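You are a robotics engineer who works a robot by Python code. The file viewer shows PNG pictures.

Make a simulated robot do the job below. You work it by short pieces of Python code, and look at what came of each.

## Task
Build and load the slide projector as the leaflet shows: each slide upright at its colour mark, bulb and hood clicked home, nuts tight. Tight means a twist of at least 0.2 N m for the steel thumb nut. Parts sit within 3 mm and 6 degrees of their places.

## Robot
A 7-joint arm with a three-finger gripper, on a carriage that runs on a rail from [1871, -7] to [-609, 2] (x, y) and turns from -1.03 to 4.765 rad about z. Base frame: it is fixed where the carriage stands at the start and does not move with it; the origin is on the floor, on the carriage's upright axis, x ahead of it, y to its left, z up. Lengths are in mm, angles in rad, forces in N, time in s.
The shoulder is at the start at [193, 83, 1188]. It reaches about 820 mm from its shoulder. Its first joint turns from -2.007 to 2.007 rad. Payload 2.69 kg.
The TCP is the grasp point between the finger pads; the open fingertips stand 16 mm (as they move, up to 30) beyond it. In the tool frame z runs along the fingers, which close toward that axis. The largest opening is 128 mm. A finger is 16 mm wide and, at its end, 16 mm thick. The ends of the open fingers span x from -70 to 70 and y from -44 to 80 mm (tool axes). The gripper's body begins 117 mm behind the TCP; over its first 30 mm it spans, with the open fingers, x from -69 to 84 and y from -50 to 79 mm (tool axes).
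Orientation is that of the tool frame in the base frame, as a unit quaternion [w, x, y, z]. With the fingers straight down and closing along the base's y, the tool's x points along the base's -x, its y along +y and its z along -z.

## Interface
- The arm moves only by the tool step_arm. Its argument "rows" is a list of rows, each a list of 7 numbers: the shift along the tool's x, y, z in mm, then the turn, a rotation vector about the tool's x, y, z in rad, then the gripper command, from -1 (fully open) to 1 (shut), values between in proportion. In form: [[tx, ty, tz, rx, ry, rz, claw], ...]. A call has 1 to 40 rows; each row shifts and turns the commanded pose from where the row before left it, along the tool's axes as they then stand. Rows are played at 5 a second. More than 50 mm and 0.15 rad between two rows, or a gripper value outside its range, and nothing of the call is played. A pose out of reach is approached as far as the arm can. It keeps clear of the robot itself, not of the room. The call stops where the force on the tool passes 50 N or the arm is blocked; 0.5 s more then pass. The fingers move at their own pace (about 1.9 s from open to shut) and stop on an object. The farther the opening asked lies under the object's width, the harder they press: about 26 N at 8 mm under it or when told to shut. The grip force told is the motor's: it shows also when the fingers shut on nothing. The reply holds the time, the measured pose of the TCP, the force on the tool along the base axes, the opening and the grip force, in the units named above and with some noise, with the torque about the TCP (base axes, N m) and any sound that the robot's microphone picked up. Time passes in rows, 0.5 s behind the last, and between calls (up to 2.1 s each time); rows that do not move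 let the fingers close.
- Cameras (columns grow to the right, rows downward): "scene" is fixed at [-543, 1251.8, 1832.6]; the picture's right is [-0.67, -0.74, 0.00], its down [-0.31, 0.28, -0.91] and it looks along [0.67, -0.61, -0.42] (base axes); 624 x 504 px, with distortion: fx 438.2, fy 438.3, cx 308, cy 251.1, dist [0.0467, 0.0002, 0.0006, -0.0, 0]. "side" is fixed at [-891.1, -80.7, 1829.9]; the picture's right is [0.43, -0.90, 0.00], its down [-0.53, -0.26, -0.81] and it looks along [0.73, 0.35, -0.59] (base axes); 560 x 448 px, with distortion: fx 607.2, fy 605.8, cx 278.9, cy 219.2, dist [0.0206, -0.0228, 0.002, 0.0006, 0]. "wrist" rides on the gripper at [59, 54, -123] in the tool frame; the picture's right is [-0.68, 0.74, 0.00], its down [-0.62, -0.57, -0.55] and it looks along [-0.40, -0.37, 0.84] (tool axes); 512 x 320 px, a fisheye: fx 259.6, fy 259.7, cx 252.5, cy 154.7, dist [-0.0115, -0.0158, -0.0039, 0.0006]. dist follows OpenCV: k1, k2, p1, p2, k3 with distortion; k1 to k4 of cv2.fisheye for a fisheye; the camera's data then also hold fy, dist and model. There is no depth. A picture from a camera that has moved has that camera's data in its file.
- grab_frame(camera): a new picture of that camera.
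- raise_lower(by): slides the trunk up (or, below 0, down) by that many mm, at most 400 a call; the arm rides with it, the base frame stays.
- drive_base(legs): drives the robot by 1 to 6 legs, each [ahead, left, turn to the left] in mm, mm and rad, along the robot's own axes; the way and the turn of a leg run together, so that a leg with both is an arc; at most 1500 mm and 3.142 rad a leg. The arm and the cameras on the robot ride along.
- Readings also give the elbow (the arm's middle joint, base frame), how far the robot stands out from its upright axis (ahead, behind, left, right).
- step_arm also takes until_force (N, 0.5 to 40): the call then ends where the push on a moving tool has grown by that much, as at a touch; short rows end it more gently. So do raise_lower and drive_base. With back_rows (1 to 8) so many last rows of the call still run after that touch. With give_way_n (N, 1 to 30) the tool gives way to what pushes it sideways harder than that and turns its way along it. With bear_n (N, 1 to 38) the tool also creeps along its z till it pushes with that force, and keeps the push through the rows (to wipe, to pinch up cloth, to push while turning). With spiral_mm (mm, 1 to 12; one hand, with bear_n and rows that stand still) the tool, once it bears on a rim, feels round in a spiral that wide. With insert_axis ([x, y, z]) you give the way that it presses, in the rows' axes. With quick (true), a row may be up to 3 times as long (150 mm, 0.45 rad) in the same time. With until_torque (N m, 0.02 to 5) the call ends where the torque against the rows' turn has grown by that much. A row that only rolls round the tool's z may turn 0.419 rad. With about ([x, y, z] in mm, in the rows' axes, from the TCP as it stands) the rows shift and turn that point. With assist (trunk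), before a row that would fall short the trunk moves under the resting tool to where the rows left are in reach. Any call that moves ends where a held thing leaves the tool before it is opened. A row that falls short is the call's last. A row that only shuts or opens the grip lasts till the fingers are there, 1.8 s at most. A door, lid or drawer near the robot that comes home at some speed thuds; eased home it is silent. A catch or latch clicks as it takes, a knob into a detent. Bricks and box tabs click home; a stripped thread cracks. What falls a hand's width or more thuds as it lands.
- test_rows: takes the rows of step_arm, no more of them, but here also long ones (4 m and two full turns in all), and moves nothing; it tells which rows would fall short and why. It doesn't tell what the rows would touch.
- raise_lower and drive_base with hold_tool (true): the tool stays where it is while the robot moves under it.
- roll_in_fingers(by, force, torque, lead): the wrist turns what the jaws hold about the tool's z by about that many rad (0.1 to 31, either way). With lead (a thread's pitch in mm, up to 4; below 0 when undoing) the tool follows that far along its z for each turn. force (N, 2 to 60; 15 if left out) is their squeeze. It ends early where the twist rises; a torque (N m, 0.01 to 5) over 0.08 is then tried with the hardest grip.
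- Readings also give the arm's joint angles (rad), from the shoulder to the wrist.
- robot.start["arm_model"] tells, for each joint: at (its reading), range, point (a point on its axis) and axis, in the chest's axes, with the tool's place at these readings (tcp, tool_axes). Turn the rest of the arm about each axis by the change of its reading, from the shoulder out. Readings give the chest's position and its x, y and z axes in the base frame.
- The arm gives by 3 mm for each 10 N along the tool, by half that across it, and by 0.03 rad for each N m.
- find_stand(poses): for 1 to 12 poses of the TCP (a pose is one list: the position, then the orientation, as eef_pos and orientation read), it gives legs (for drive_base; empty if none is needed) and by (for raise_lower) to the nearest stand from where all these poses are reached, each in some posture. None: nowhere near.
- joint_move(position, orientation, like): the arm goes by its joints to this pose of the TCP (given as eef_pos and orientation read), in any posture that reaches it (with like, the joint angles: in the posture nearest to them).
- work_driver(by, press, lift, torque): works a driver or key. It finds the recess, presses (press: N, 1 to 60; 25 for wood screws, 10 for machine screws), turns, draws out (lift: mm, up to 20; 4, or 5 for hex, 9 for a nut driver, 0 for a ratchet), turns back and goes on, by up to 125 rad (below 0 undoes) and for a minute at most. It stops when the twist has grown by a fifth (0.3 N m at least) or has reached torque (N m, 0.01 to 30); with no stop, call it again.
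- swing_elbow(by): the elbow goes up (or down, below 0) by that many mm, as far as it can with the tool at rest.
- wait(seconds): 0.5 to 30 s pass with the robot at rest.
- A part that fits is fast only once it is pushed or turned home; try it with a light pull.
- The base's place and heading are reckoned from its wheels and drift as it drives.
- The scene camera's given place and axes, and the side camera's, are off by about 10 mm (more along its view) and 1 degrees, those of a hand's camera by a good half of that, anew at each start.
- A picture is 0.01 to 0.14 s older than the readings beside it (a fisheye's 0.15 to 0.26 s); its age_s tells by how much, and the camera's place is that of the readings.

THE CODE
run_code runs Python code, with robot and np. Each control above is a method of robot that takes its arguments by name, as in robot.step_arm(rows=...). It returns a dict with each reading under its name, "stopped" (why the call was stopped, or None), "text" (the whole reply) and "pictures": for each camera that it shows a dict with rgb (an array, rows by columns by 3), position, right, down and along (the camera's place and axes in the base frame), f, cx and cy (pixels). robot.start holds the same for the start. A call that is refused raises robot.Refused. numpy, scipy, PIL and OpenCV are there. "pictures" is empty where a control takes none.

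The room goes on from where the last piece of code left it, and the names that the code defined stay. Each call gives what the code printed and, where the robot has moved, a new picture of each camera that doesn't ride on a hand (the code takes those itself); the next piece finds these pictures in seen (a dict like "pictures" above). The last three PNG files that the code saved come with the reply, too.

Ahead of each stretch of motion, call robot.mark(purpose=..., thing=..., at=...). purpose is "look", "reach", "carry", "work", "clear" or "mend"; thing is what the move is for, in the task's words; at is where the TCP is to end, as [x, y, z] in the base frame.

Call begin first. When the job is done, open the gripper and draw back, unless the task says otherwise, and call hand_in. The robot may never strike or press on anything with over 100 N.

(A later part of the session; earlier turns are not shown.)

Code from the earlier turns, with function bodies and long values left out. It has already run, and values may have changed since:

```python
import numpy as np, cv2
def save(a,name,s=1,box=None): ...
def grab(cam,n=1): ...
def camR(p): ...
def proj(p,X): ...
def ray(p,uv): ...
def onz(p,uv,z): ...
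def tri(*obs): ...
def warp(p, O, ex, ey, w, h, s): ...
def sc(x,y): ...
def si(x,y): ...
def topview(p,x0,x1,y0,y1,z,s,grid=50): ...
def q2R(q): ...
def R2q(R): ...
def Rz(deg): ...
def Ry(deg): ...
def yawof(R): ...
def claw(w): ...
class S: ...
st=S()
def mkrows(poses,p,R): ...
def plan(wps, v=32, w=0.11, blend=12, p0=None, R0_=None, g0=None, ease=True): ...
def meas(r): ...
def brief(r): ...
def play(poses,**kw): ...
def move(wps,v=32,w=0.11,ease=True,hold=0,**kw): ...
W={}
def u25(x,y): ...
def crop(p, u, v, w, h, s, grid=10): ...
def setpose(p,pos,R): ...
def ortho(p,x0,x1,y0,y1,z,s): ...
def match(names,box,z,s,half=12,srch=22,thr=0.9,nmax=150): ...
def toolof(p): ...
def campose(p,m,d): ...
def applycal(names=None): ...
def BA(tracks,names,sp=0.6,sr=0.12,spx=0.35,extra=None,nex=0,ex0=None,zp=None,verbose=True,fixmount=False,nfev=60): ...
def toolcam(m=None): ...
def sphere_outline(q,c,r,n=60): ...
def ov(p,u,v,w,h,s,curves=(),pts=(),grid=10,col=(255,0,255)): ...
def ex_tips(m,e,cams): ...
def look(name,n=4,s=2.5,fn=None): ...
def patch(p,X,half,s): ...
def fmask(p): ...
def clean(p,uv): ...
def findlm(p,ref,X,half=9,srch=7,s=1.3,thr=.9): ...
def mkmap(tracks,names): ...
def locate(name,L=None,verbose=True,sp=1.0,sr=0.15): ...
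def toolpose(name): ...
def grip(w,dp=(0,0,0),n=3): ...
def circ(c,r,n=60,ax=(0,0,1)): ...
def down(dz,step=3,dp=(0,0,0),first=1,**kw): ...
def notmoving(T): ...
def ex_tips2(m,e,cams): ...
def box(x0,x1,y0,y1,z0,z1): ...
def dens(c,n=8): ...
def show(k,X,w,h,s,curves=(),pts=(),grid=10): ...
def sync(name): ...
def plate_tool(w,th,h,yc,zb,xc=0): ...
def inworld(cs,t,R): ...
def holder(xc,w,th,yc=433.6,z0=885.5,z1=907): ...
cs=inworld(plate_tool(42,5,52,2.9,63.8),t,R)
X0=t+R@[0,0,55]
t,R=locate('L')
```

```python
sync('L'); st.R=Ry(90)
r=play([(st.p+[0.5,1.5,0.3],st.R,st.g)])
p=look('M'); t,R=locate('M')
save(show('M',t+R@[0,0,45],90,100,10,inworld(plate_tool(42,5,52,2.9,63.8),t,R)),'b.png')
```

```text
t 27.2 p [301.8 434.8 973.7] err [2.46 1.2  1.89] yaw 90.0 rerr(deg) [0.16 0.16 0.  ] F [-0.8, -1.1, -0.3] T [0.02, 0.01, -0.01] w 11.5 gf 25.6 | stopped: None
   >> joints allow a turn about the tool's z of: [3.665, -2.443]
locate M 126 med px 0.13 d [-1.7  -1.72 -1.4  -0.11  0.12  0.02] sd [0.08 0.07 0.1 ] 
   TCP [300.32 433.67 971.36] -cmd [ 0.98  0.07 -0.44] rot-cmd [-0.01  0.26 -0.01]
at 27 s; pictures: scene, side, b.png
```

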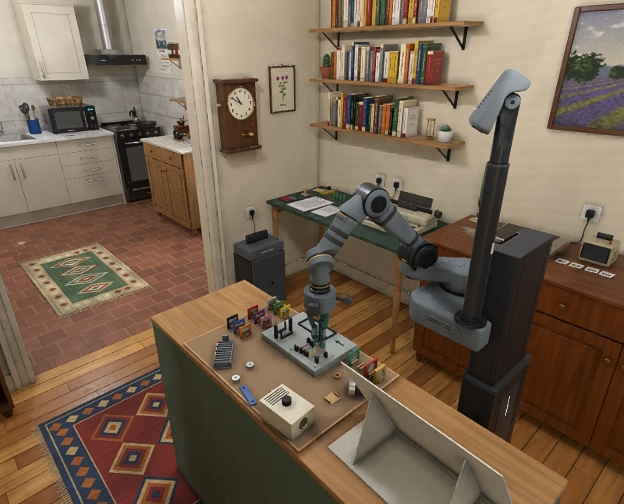

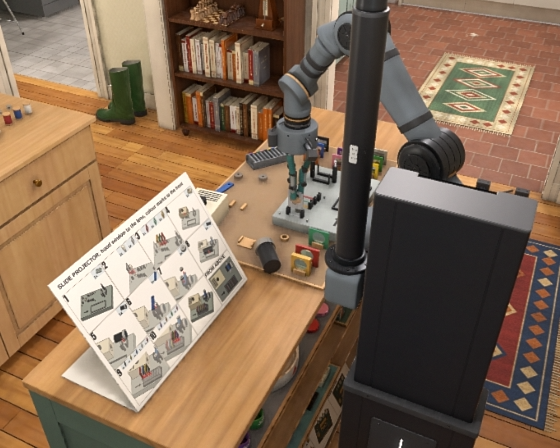

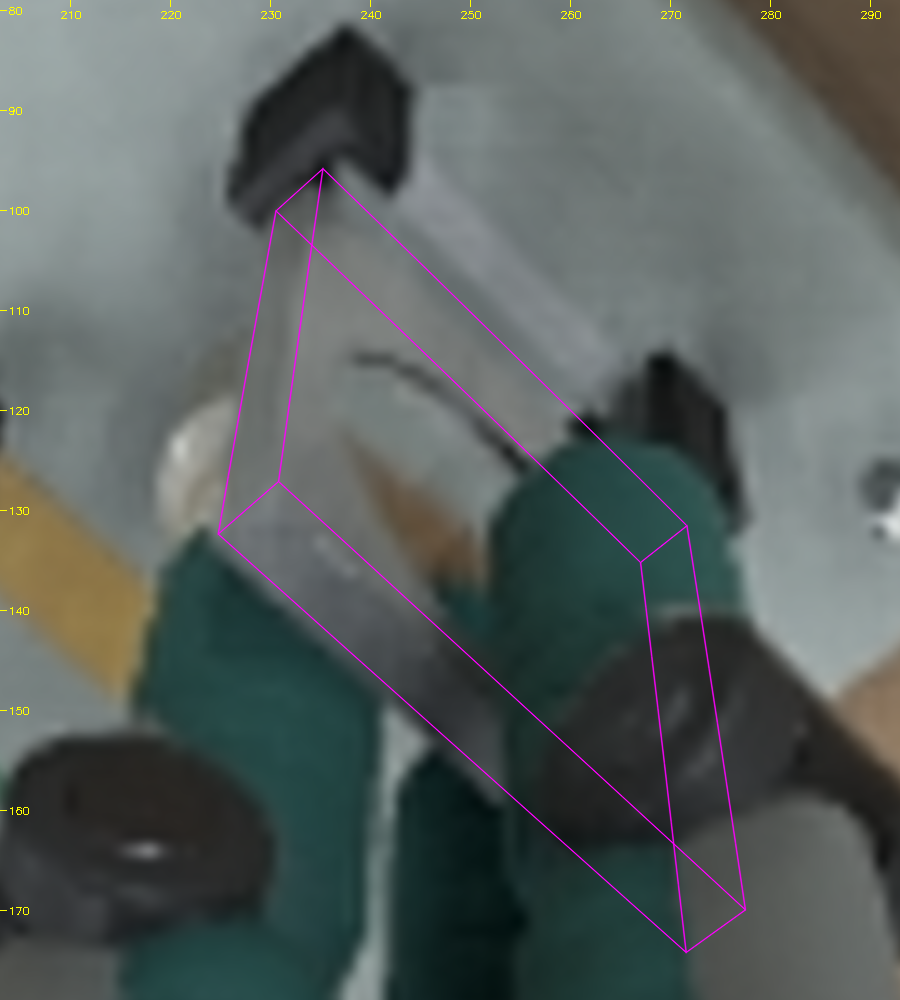

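```python
sync('M')
r=play([(st.p+[-0.7,0,0],st.R,st.g)]+[(st.p+[-0.7,0,-d],st.R,st.g) for d in (1,2.5,5,8,11,14,17,20,22,24)],until_force=4)
p=look('N'); t,R=locate('N')
save(show('N',t+R@[0,0,45],90,100,10,inworld(plate_tool(42,5,52,2.9,63.8),t,R)),'b.png')
```

```text
t 29.6 p [298.  433.5 958.9] err [-1.62 -0.17 11.54] yaw 89.9 rerr(deg) [ 0.24  0.24 -0.08] F [-2.0, 1.5, -0.7] T [0.07, 0.09, -0.02] w 11.5 gf 26.1 | stopped: stopped in row 9: the force on the tool changed by as much as was asked; the commanded pose now lies on the row's line, as far along as the tool got
   >> joints allow a turn about the tool's z of: [3.665, -2.443]
   >> stopped in row 9: the force on the tool changed by as much as was asked; the commanded pose now lies on the row's line, as far along as the tool got
locate N 121 med px 0.14 d [-1.2  -0.59 -0.57  0.08  0.09  0.06] sd [0.08 0.07 0.09] 
   TCP [298.94 433.17 957.35] -cmd [ 0.94 -0.33 -1.55] rot-cmd [-0.03  0.07  0.03]
at 30 s; pictures: scene, side, b.png
```

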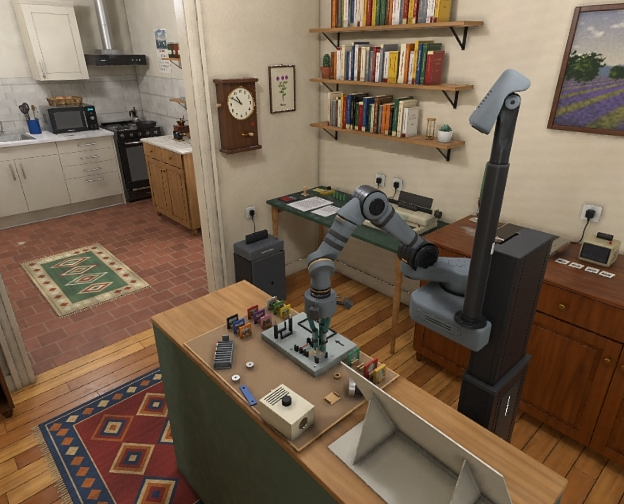

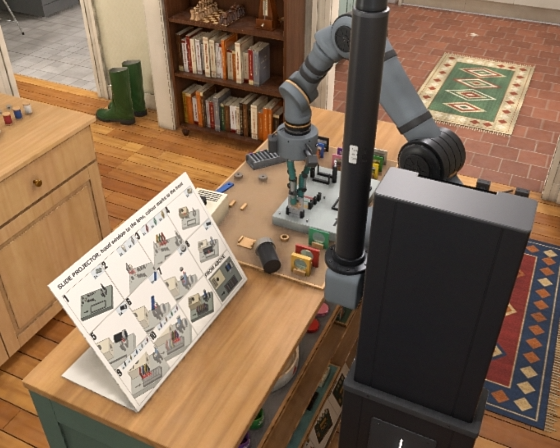

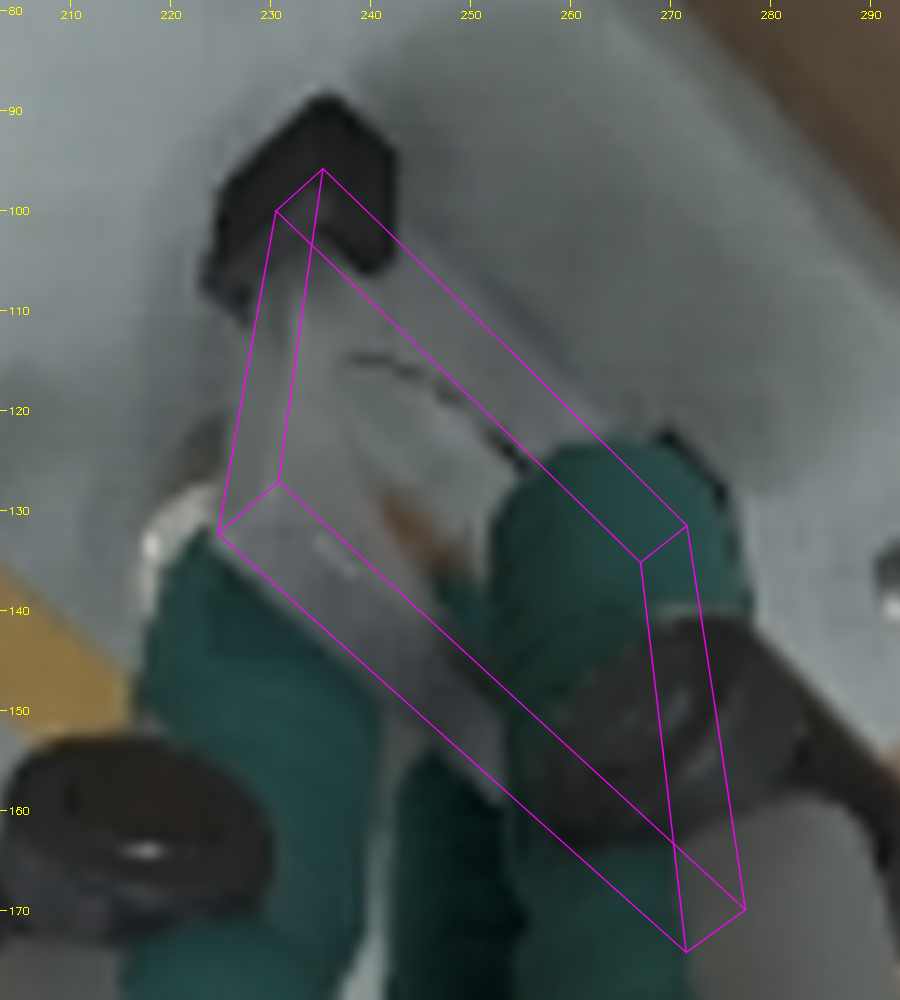

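```python
st.p=toolpose('N')[0]; st.R=Ry(90)
robot.mark(purpose='clear',thing='mirror',at=[298.5,433.3,985])
r=play([(st.p+[-0.4,0,0],st.R,claw(22))]*2+plan([([298.5,433.3,985],None,claw(22),16)],g0=claw(22),p0=st.p+[-0.4,0,0])[:-1])
p=look('O',fn='a.png'); t,R=locate('O')
save(show('O',[296.5,433.6,915],90,100,10,box(294,299,412.6,454.6,885.5,937.5)),'b.png')
```

```text
t 31.1 p [299.4 432.7 983.3] err [ 0.9  -0.59  0.67] yaw 89.8 rerr(deg) [-0.08  0.08 -0.16] F [0.3, 0.2, 0.4] T [0.01, -0.03, 0.0] w 21.9 gf 0.0 | stopped: None
   >> joints allow a turn about the tool's z of: [3.665, -2.443]
locate O 133 med px 0.15 d [-1.03  1.16 -6.95  0.09 -0.09  0.05] sd [0.08 0.07 0.1 ] 
   TCP [299.64 434.02 977.45] -cmd [ 1.14  0.73 -5.17] rot-cmd [ 0.06 -0.12 -0.04]
at 31 s; pictures: scene, side, a.png, b.png
```

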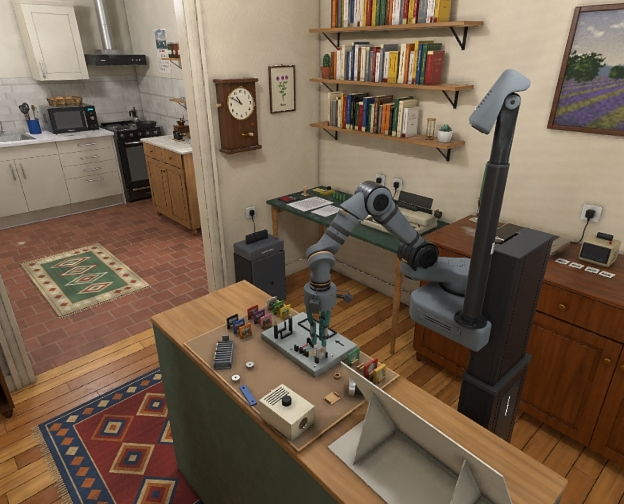

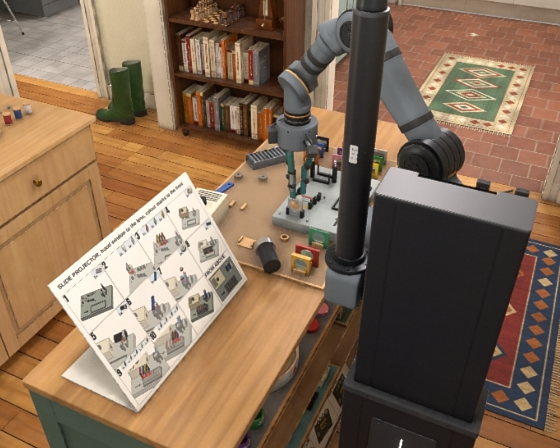

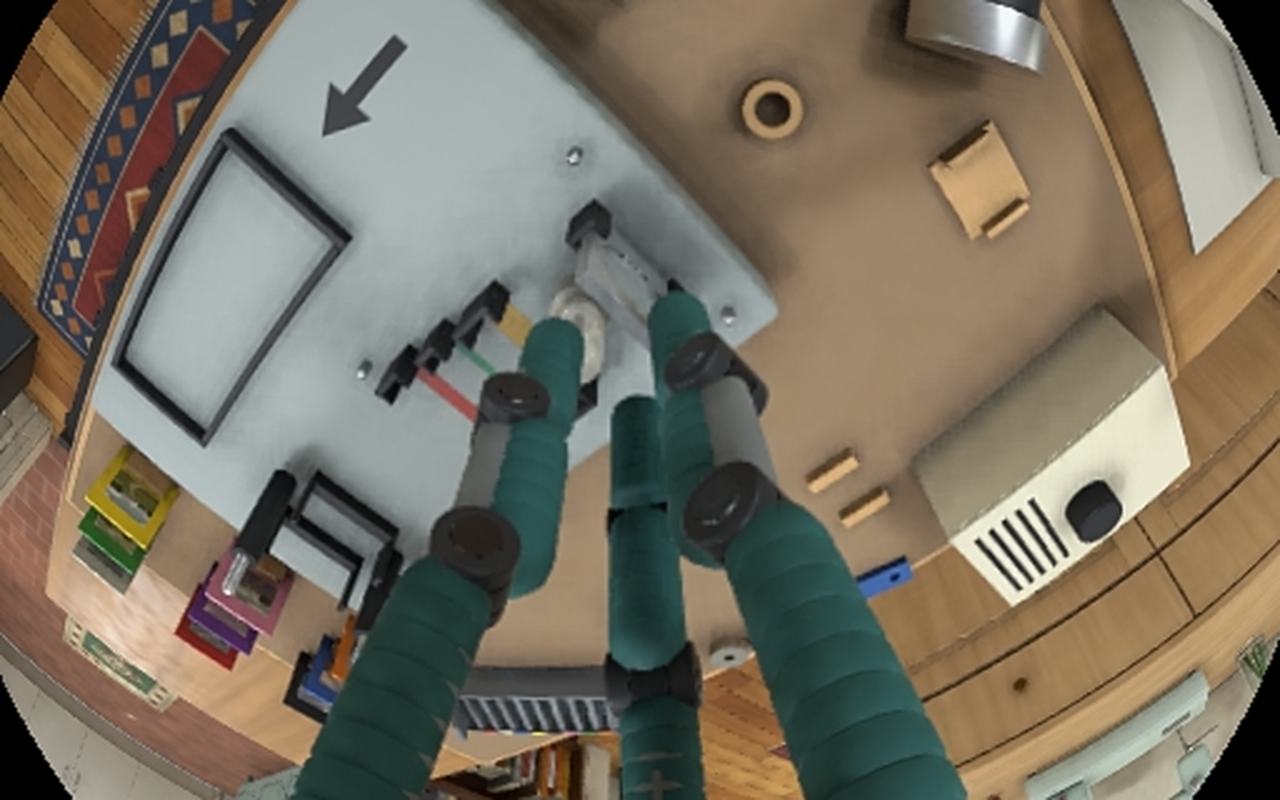

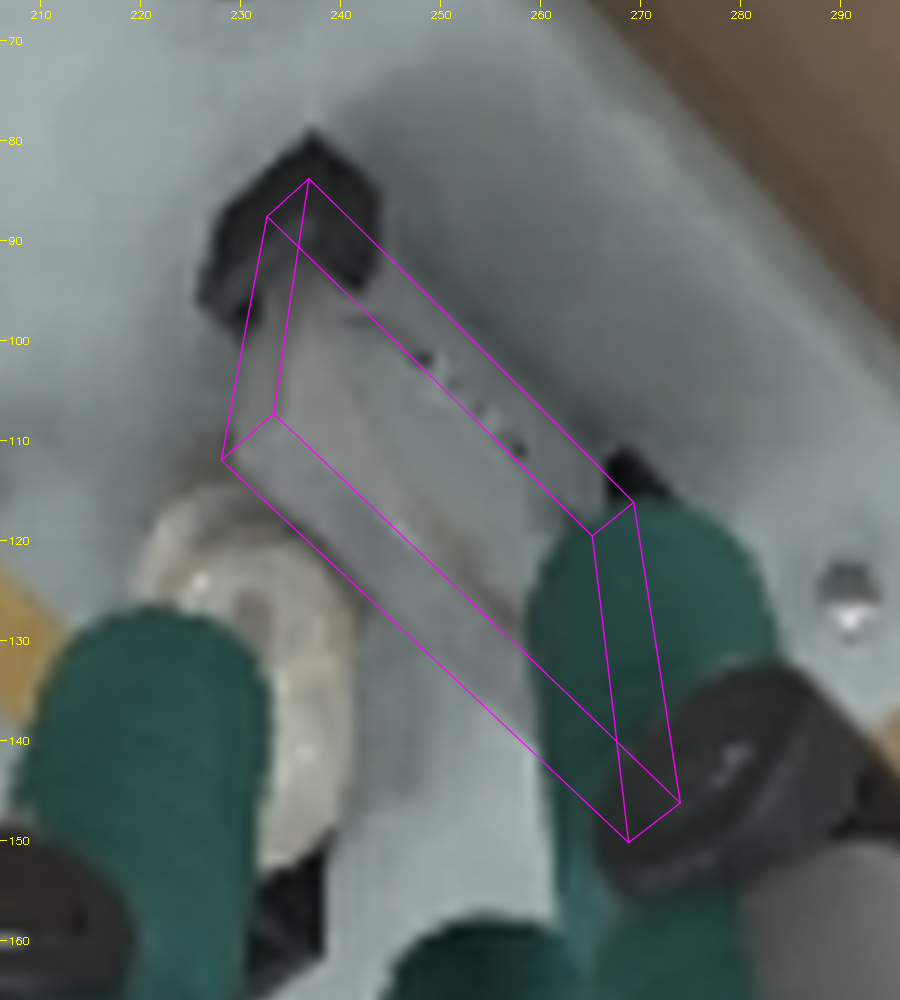

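```python
st.p=st.p+[1.0,0.3,0]
robot.mark(purpose='reach',thing='red lens plate',at=[164.2,341.9,919])
r=move([([270,415,986],None,None),([164.2,341.9,968],None,claw(28)),([164.2,341.9,945],None,claw(28),16)],hold=1)
p=look('P',fn='a.png'); t,R=locate('P')
save(topview(p,110,250,300,385,907.7,7,10),'b.png')
```

```text
t 33.6 p [166.3 342.9 948.3] err [2.1 1.  3.3] yaw 89.8 rerr(deg) [ 0.16 -0.   -0.16] F [0.2, 1.8, -0.1] T [0.0, 0.02, 0.0] w 27.9 gf 0.1 | stopped: None
   >> joints allow a turn about the tool's z of: [3.142, -2.967]
locate P 97 med px 0.17 d [-0.08  0.35 -1.56 -0.16 -0.08  0.14] sd [0.24 0.19 0.21] 
   TCP [165.76 343.25 946.59] -cmd [1.56 1.35 1.59] rot-cmd [ 0.1  -0.07 -0.02]
at 34 s; pictures: scene, side, a.png, b.png
```

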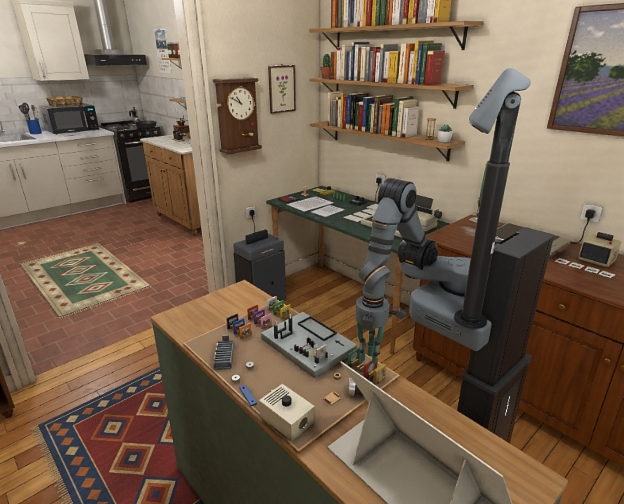

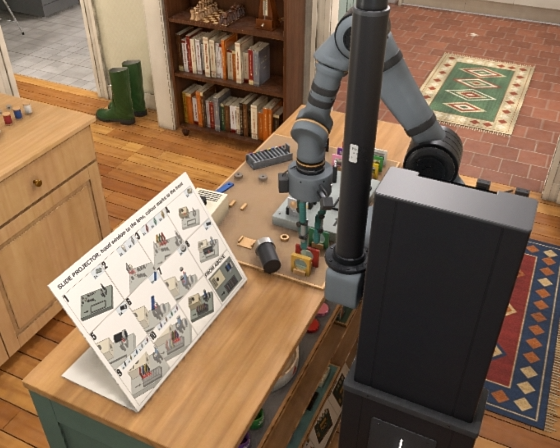

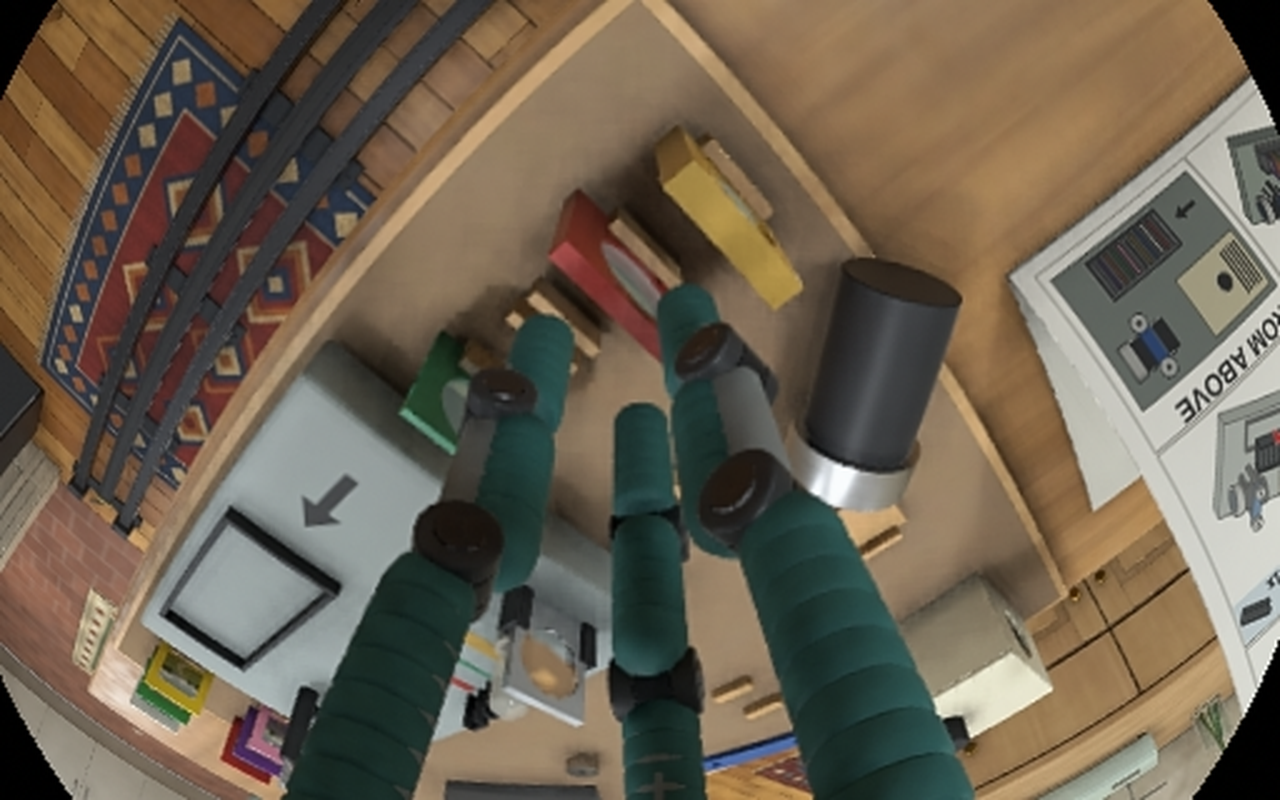

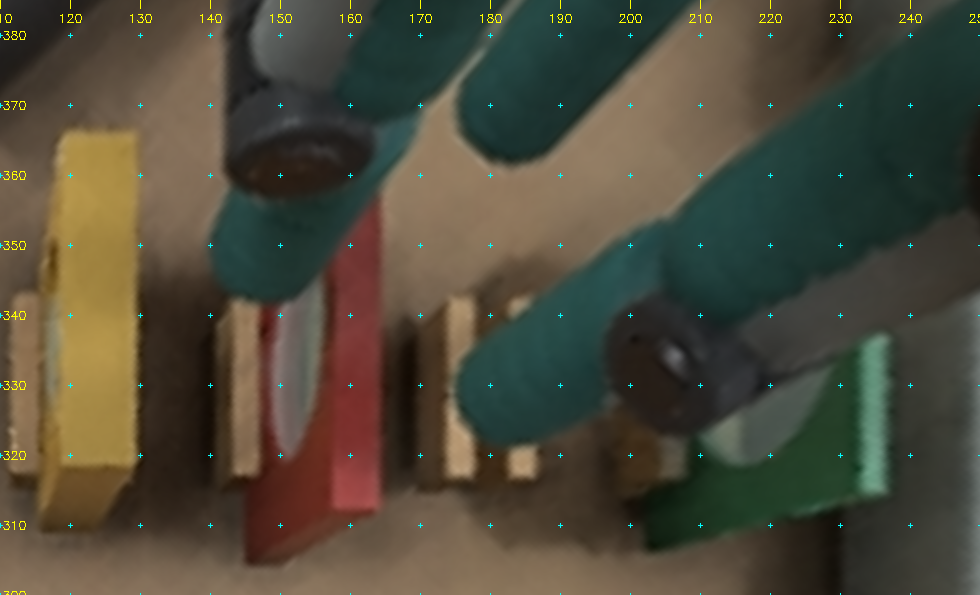

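```python
def markx(k,x0,x1,y0,y1,z,fn):
    im=ortho(W[k],x0,x1,y0,y1,z,5)[0]; v=fn(im); v=np.clip(v-np.percentile(v,30),0,None); v=np.clip(v/np.percentile(v,90),0,1); v[v<.15]=0
    return x0+(v.sum(0)@np.arange(v.shape[1]))/v.sum()/5
for k in 'BCGHKLMN':
    print(k,[round(markx(k,382,397,416,428,z,lambda im:im[...,0]-im[...,1]),2) for z in(884.5,885.5,886.5)],
      [round(markx(k,363,374,417,423,z,lambda im:im[...,1]-im[...,0]),2) for z in(885.5,)],[round(markx(k,337,357,424,440,z,lambda im:im[...,0]-im[...,2]),2) for z in(885.5,)])
sync('P')
r=move([([164.1,341.8,919],None,claw(28),14)])
r=grip(4)
p=look('Q'); t,R=locate('Q')
```

```text
B [np.float64(389.7), np.float64(389.44), np.float64(389.2)] [np.float64(368.39)] [np.float64(346.53)]
C [np.float64(390.1), np.float64(389.46), np.float64(388.83)] [np.float64(368.5)] [np.float64(346.56)]
G [np.float64(390.19), np.float64(389.52), np.float64(388.85)] [np.float64(368.51)] [np.float64(344.48)]
H [np.float64(390.39), np.float64(389.63), np.float64(388.88)] [np.float64(368.95)] [np.float64(352.88)]
K [np.float64(390.16), np.float64(389.44), np.float64(388.74)] [np.float64(368.63)] [np.float64(346.67)]
L [np.float64(390.29), np.float64(389.57), np.float64(388.84)] [np.float64(368.81)] [np.float64(346.84)]
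M [np.float64(390.21), np.float64(389.49), np.float64(388.77)] [np.float64(368.76)] [np.float64(346.76)]
N [np.float64(390.32), np.float64(389.53), np.float64(388.76)] [np.float64(368.83)] [np.float64(346.33)]
t 35.0 p [162.7 340.4 920. ] err [-1.4 -1.4  1. ] yaw 89.8 rerr(deg) [ 0.16 -0.   -0.16] F [0.1, 0.3, -0.4] T [0.01, 0.02, -0.02] w 27.9 gf 0.1 | stopped: None
   >> joints allow a turn about the tool's z of: [3.491, -2.967]
t 36.4 p [162.6 340.6 919.8] err [-1.5 -1.2  0.8] yaw 89.8 rerr(deg) [ 0.16 -0.   -0.16] F [-0.4, 0.4, -0.2] T [-0.01, 0.0, 0.03] w 14.5 gf 23.4 | stopped: None
   >> mean force: [0.06, -0.07, -0.17]
   >> joints allow a turn about the tool's z of: [3.491, -2.967]
locate Q 86 med px 0.17 d [-0.68  1.46 -0.05  0.03  0.11  0.13] sd [0.31 0.2  0.22] 
   TCP [163.33 341.22 917.16] -cmd [-0.77 -0.58 -1.84] rot-cmd [ 0.1  -0.03 -0.07]
at 36 s; pictures: scene, side
```

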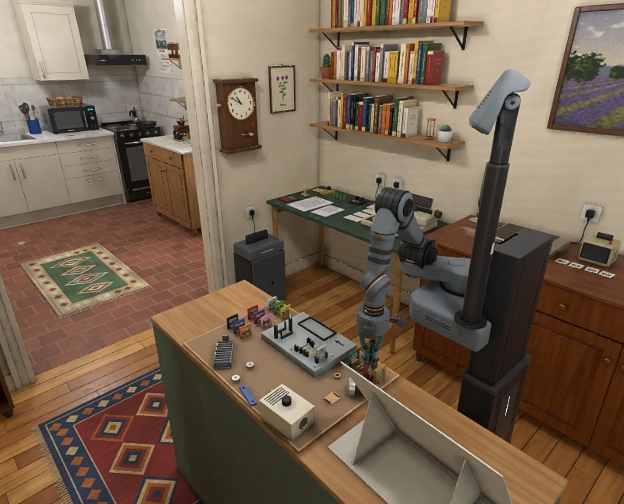

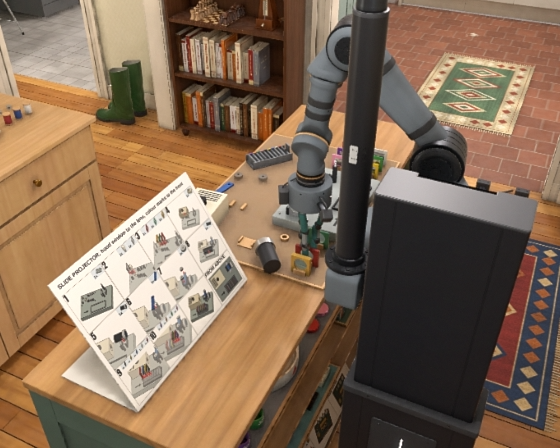

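```python
def blend(name,k=0.5):
    t,R=toolpose(name); st.p=st.p+k*(t-st.p)
blend('Q',0.7)
robot.mark(purpose='carry',thing='red lens plate',at=[392.7,433.1,948])
r=move([([163.6,341.4,940],None,None,16),([172,345,990],None,None),([270,385,1014],None,None),([385,430,1012],None,None),([392.7,433.1,995],None,None,20),([392.7,433.1,972.5],None,None,12)],hold=1)
p=look('R',fn='a.png'); t,R=locate('R')
X0=t+R@[0,0,50]
save(np.hstack([show('R',X0,80,100,9,inworld(plate_tool(60,7,52,3.2,61.7,-0.6),t,R)),show('R',X0,80,100,9,holder(389.5,60,7))]),'b.png')
```

```text
t 40.0 p [393.8 432.1 972.8] err [ 1.1 -1.   0.3] yaw 89.8 rerr(deg) [ 0.16 -0.   -0.16] F [-0.3, -1.2, -0.9] T [0.0, -0.02, 0.01] w 14.5 gf 23.6 | stopped: None
   >> joints allow a turn about the tool's z of: [3.84, -2.269]
locate R 112 med px 0.19 d [-0.48  0.06 -0.37  0.13  0.07  0.07] sd [0.08 0.07 0.1 ] 
   TCP [394.15 431.55 973.62] -cmd [ 1.45 -1.55  1.12] rot-cmd [ 0.15 -0.01 -0.08]
at 40 s; pictures: scene, side, a.png, b.png
```

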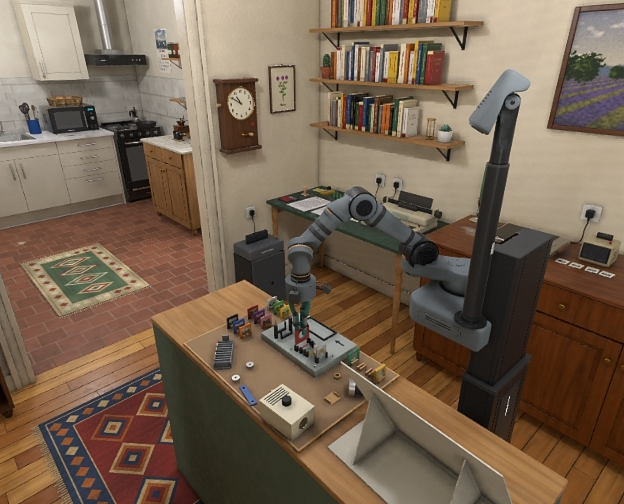

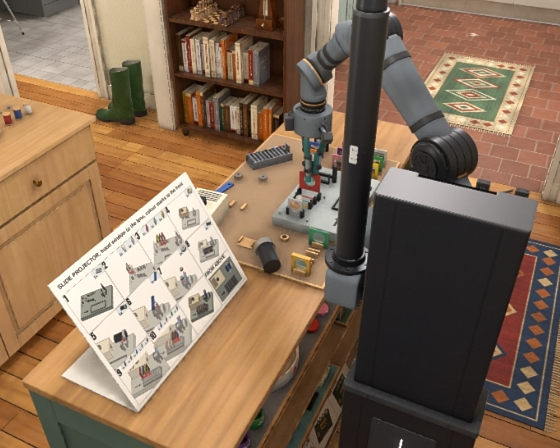

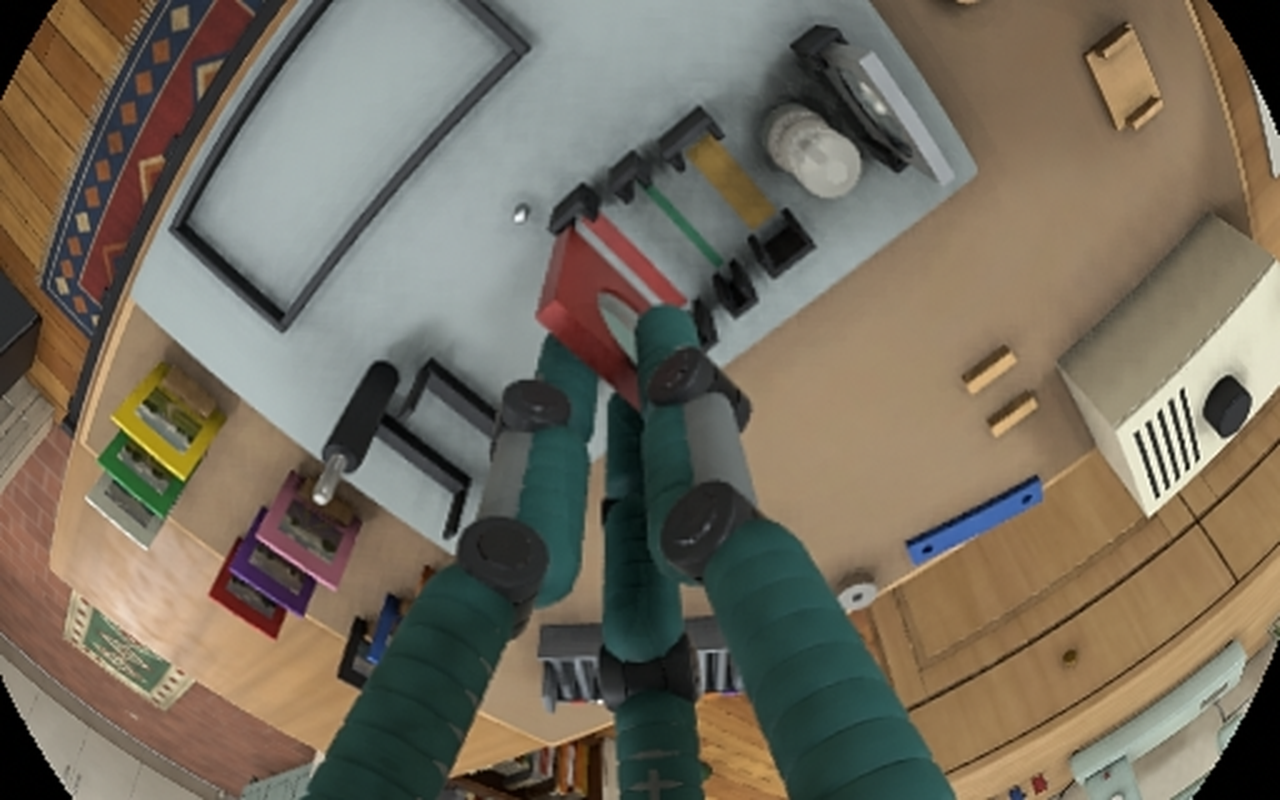

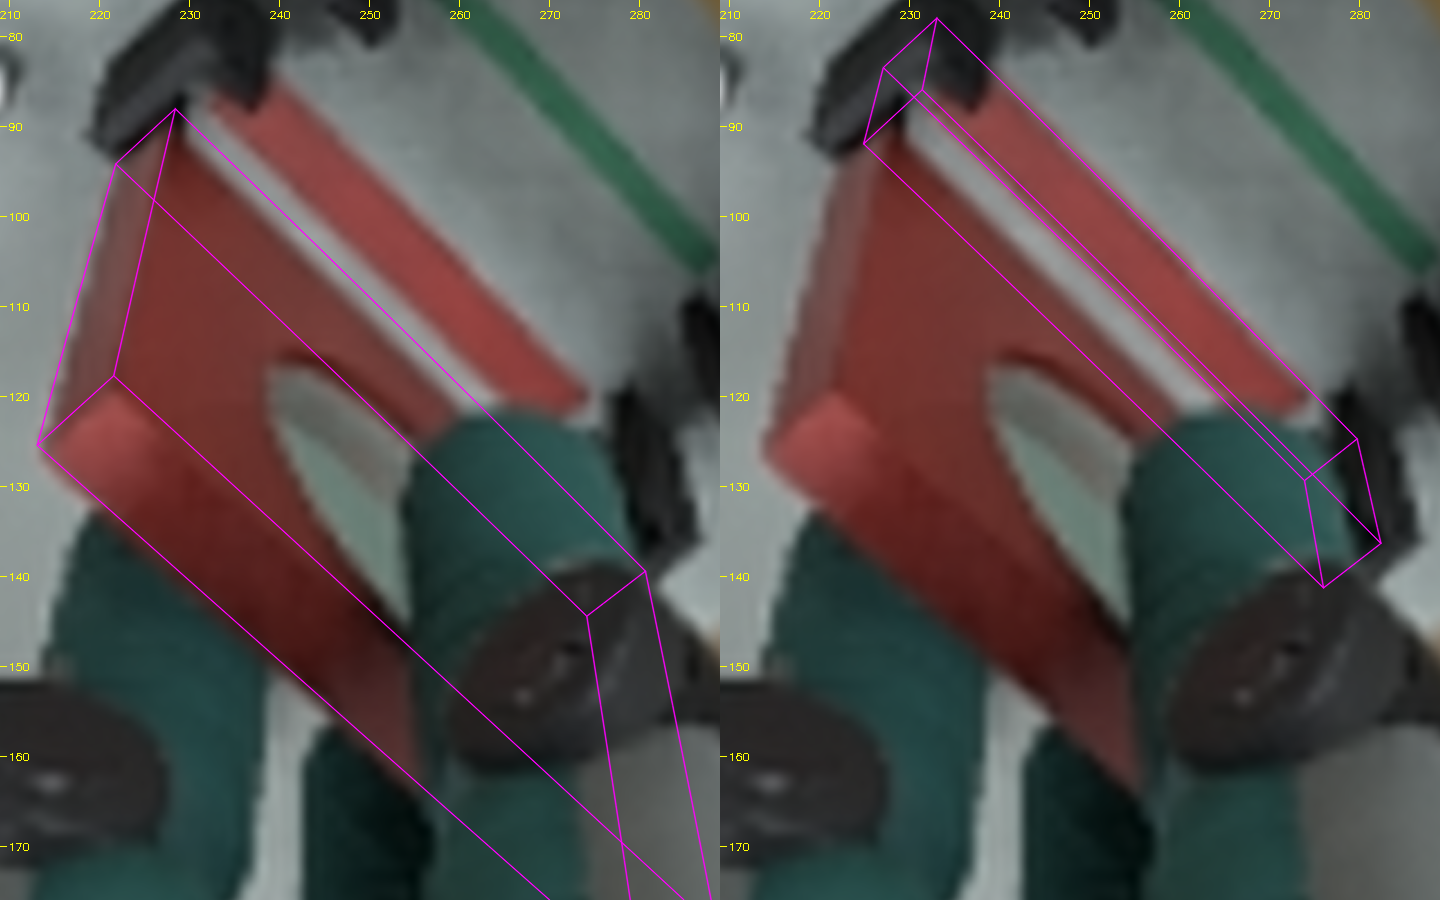

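```python
sync('R')
def insert(dx,dy,depth,gap,f=4,step=3):
    # shift, settle, creep over the rim, then go on down
    P0=st.p+[dx,dy,0]; ds=[0,0.4*gap,0.8*gap,gap+1]; d=gap+1
    while d<depth: d=min(depth,d+step); ds.append(d)
    return play([(P0+[0,0,-d],st.R,st.g) for d in ds],until_force=f)
r=insert(-2.0,0.9,29,4.2)
p=look('S'); t,R=locate('S')
save(show('S',t+R@[0,0,45],90,100,10,inworld(plate_tool(60,7,52,2.6,61.7,-1),t,R)),'b.png')
```

```text
t 43.0 p [392.4 433.  949.5] err [0.25 0.55 4.88] yaw 89.8 rerr(deg) [ 0.16 -0.   -0.16] F [1.7, 0.0, -0.2] T [-0.01, -0.02, 0.02] w 14.5 gf 23.6 | stopped: stopped in row 12: the force on the tool changed by as much as was asked; the commanded pose now lies on the row's line, as far along as the tool got
   >> joints allow a turn about the tool's z of: [3.84, -2.269]
   >> stopped in row 12: the force on the tool changed by as much as was asked; the commanded pose now lies on the row's line, as far along as the tool got
locate S 106 med px 0.24 d [-0.19 -0.25 -0.13 -0.06  0.05  0.14] sd [0.08 0.07 0.1 ] 
   TCP [391.14 431.84 947.64] -cmd [-1.26 -1.16 -1.86] rot-cmd [-0.04 -0.05  0.07]
at 43 s; pictures: scene, side, b.png
```

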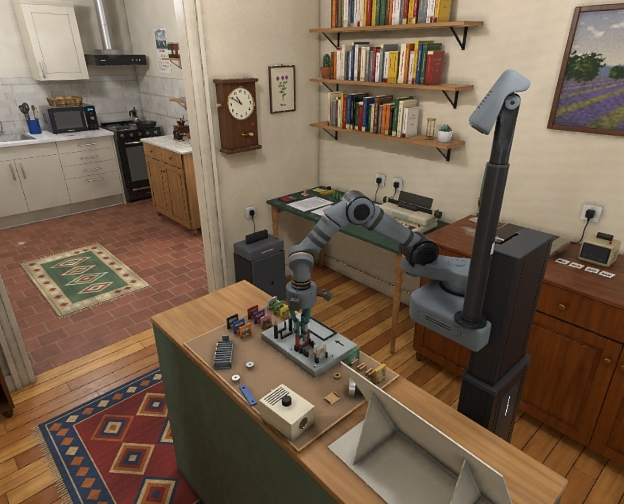

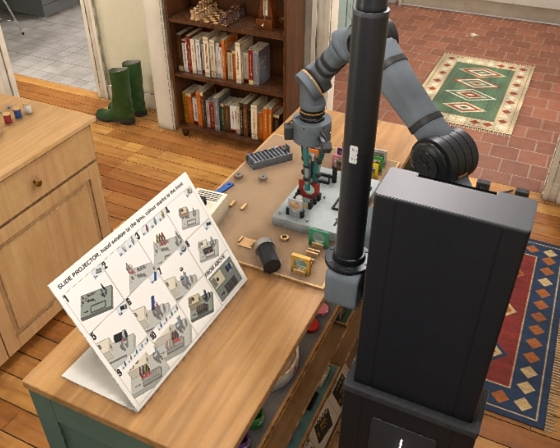

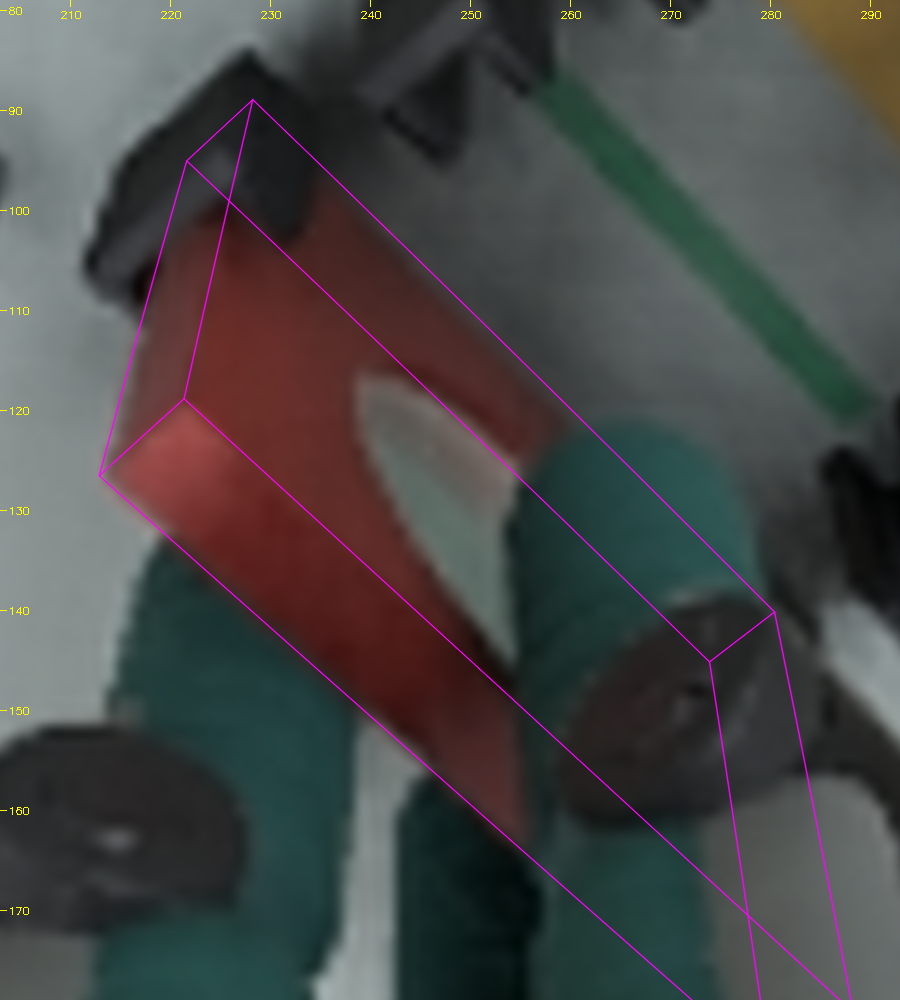

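```python
st.p=toolpose('S')[0]+[0.8,0.3,0]; st.R=Ry(90)
robot.mark(purpose='clear',thing='red lens plate',at=[391.9,432,980])
def leave(wopen,up,v=18,n=2,dp=(0,0,0)):
    P0=st.p+dp
    return [(P0.copy(),st.R,claw(wopen))]*n, [(P0+[0,0,up],None,claw(wopen),v)], P0
def letgo_and_go(wopen,up,wps,marks,n=2,dp=(0,0,0),vup=18,hold=1,**kw):
    # open, rise straight, flow on to the next place; the mark changes where the hand is clear
    pre,u,P0=leave(wopen,up,vup,n,dp)
    ps=plan(u+wps,p0=P0,g0=claw(wopen),**kw)
    i=next((j for j,q in enumerate(ps) if q[0][2]>P0[2]+up-4),0)+1
    robot.mark(**marks[0]); r=play(pre+ps[:i])
    if r['stopped']: return r
    robot.mark(**marks[1]); return play(ps[i:]+[ps[-1]]*hold)
r=letgo_and_go(26,34,[([370,420,986],None,None),([237.1,341.6,974],None,claw(24)),([237.1,341.6,946],None,claw(24),16)],
  [dict(purpose='clear',thing='red lens plate',at=[391.9,432,982]),dict(purpose='reach',thing='green lens plate',at=[237.1,341.6,923])])
p=look('T',fn='a.png'); t,R=locate('T')
save(topview(p,110,260,300,385,907.7,7,10),'b.png')
```

```text
t 45.0 p [368.3 419.4 986.2] err [-0.46  0.31  1.84] yaw 89.8 rerr(deg) [ 0.08 -0.08 -0.16] F [0.3, -0.3, -0.5] T [-0.03, 0.04, 0.03] w 25.9 gf 0.0 | stopped: None
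   >> joints allow a turn about the tool's z of: [3.84, -2.269]
t 47.0 p [236.2 341.8 946.6] err [-0.9  0.2  0.6] yaw 89.8 rerr(deg) [-0.16  0.   -0.16] F [0.0, 0.0, -0.3] T [-0.01, 0.03, 0.0] w 24.9 gf 0.0 | stopped: None
   >> joints allow a turn about the tool's z of: [3.316, -2.793]
locate T 99 med px 0.19 d [ 0.79 -0.37  0.23 -0.01  0.03  0.02] sd [0.2  0.16 0.21] 
   TCP [236.62 342.62 946.54] -cmd [-0.48  1.02  0.54] rot-cmd [-0.16 -0.04 -0.18]
at 47 s; pictures: scene, side, a.png, b.png
```

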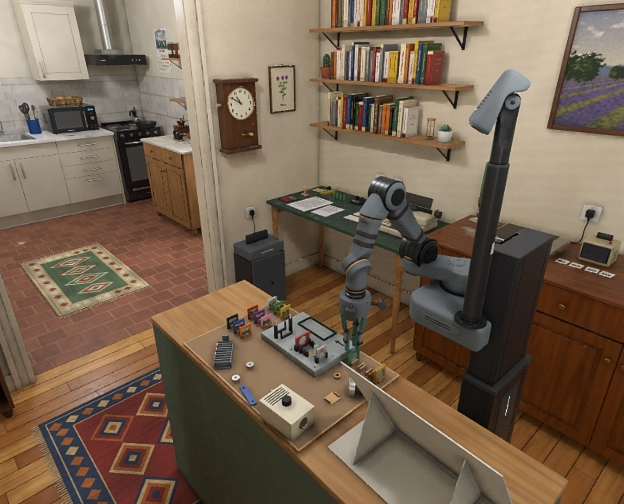

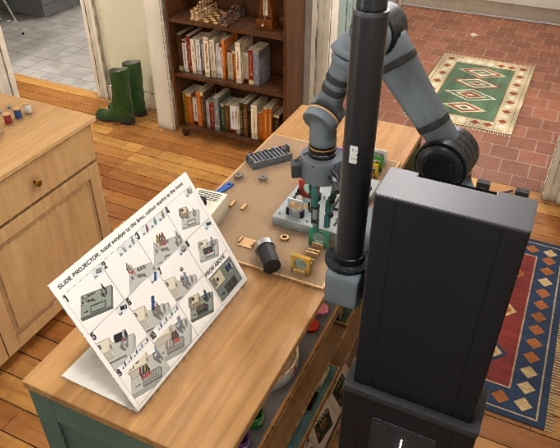

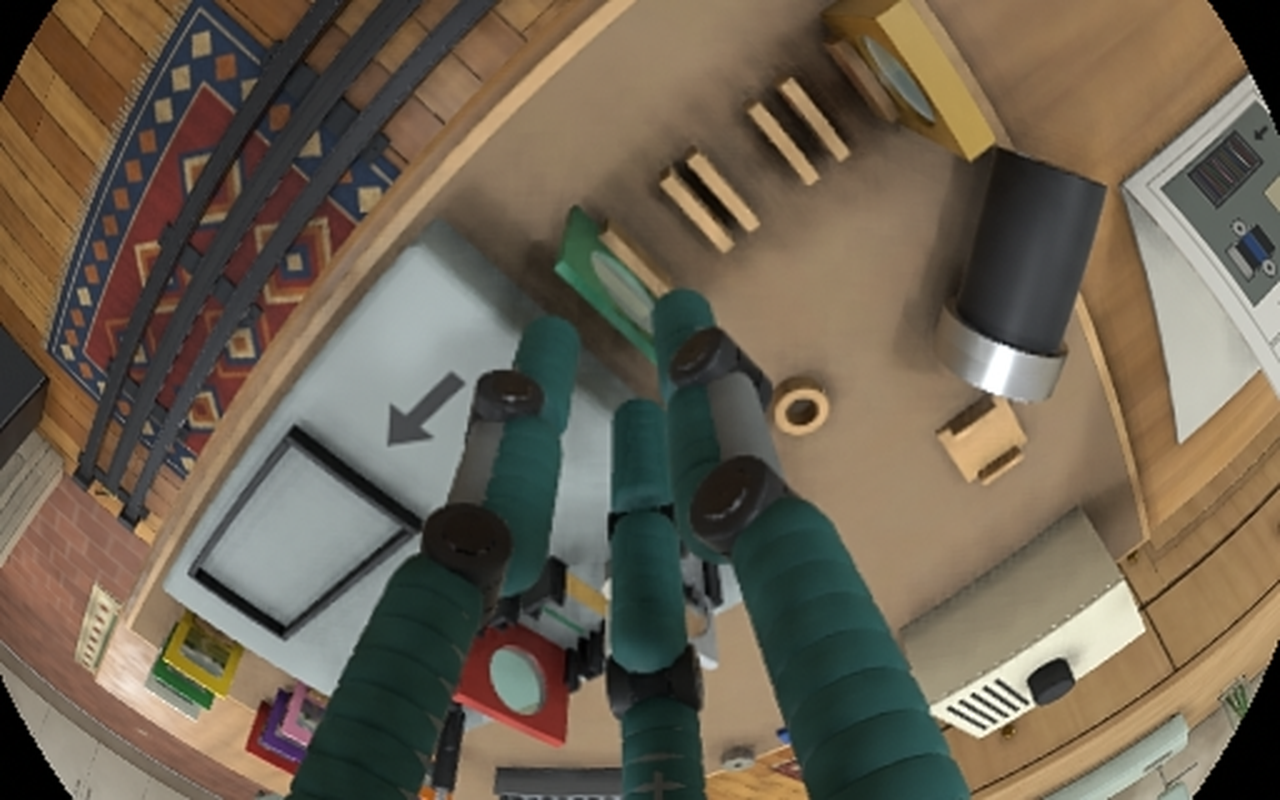

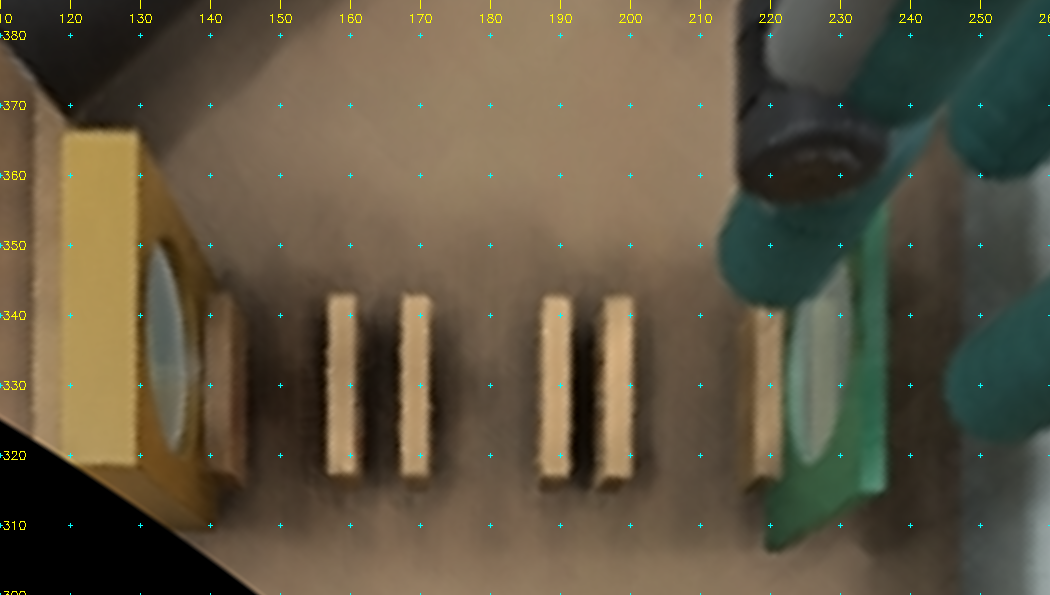

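```python
blend('T',0.6)
r=move([([237.0,341.7,923],None,claw(24),14)])
r=grip(1)
p=look('U'); t,R=locate('U'); blend('U',0.5)
zb=t[2]-855.7; xc=t[1]-341.7; print('in hand',zb,xc)
robot.mark(purpose='carry',thing='green lens plate',at=[370.9,433.6+xc,963])
yy=433.5+xc
r=move([([237,341.7,945],None,None,16),([245,347,1000],None,None),([290,380,1020],None,None),([366,430,1018],None,None),([370.9,yy,1003],None,None,20),([370.9,yy,911.5+zb],None,None,12)],hold=1)
p=look('V',fn='a.png'); t,R=locate('V')
X0=t+R@[0,0,50]
save(np.hstack([show('V',X0,80,100,9,inworld(plate_tool(54,4,52,2.3,zb,xc),t,R)),show('V',X0,80,100,9,holder(368.6,54,4))]),'b.png')
print('bottom',t+R@[xc,2.3,zb])
```

```text
t 48.1 p [235.3 341.4 924.7] err [-1.7 -0.3  1.7] yaw 89.8 rerr(deg) [-0.16  0.   -0.16] F [-0.1, 0.5, 0.2] T [-0.03, 0.01, 0.0] w 24.9 gf 0.1 | stopped: None
   >> joints allow a turn about the tool's z of: [3.316, -2.793]
t 49.5 p [235.5 341.5 924.6] err [-1.5 -0.2  1.6] yaw 89.8 rerr(deg) [-0.16  0.   -0.16] F [1.0, 0.4, -0.4] T [0.0, -0.04, 0.0] w 9.6 gf 25.9 | stopped: None
   >> mean force: [0.36, -0.43, 0.25]
   >> joints allow a turn about the tool's z of: [3.316, -2.793]
locate U 95 med px 0.18 d [-0.69  1.03 -0.36 -0.08  0.04  0.11] sd [0.24 0.16 0.23] 
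   TCP [235.91 342.7  923.15] -cmd [-1.09  1.    0.15] rot-cmd [-0.07 -0.07 -0.16]
in hand 67.45137199854753 0.9960576371036609
t 52.4 p [369.4 435.5 978.7] err [-1.5   1.   -0.25] yaw 89.8 rerr(deg) [-0.16  0.   -0.16] F [-0.2, -0.9, -0.8] T [0.0, 0.0, 0.02] w 9.6 gf 25.8 | stopped: None
   >> joints allow a turn about the tool's z of: [3.84, -2.269]
locate V 116 med px 0.18 d [-0.68  0.25 -0.1  -0.11  0.05  0.1 ] sd [0.09 0.08 0.11] 
   TCP [370.39 434.95 979.28] -cmd [-0.51  0.46  0.33] rot-cmd [-0.14  0.05 -0.16]
bottom [368.04 433.8  911.83]
at 52 s; pictures: scene, side, a.png, b.png
```

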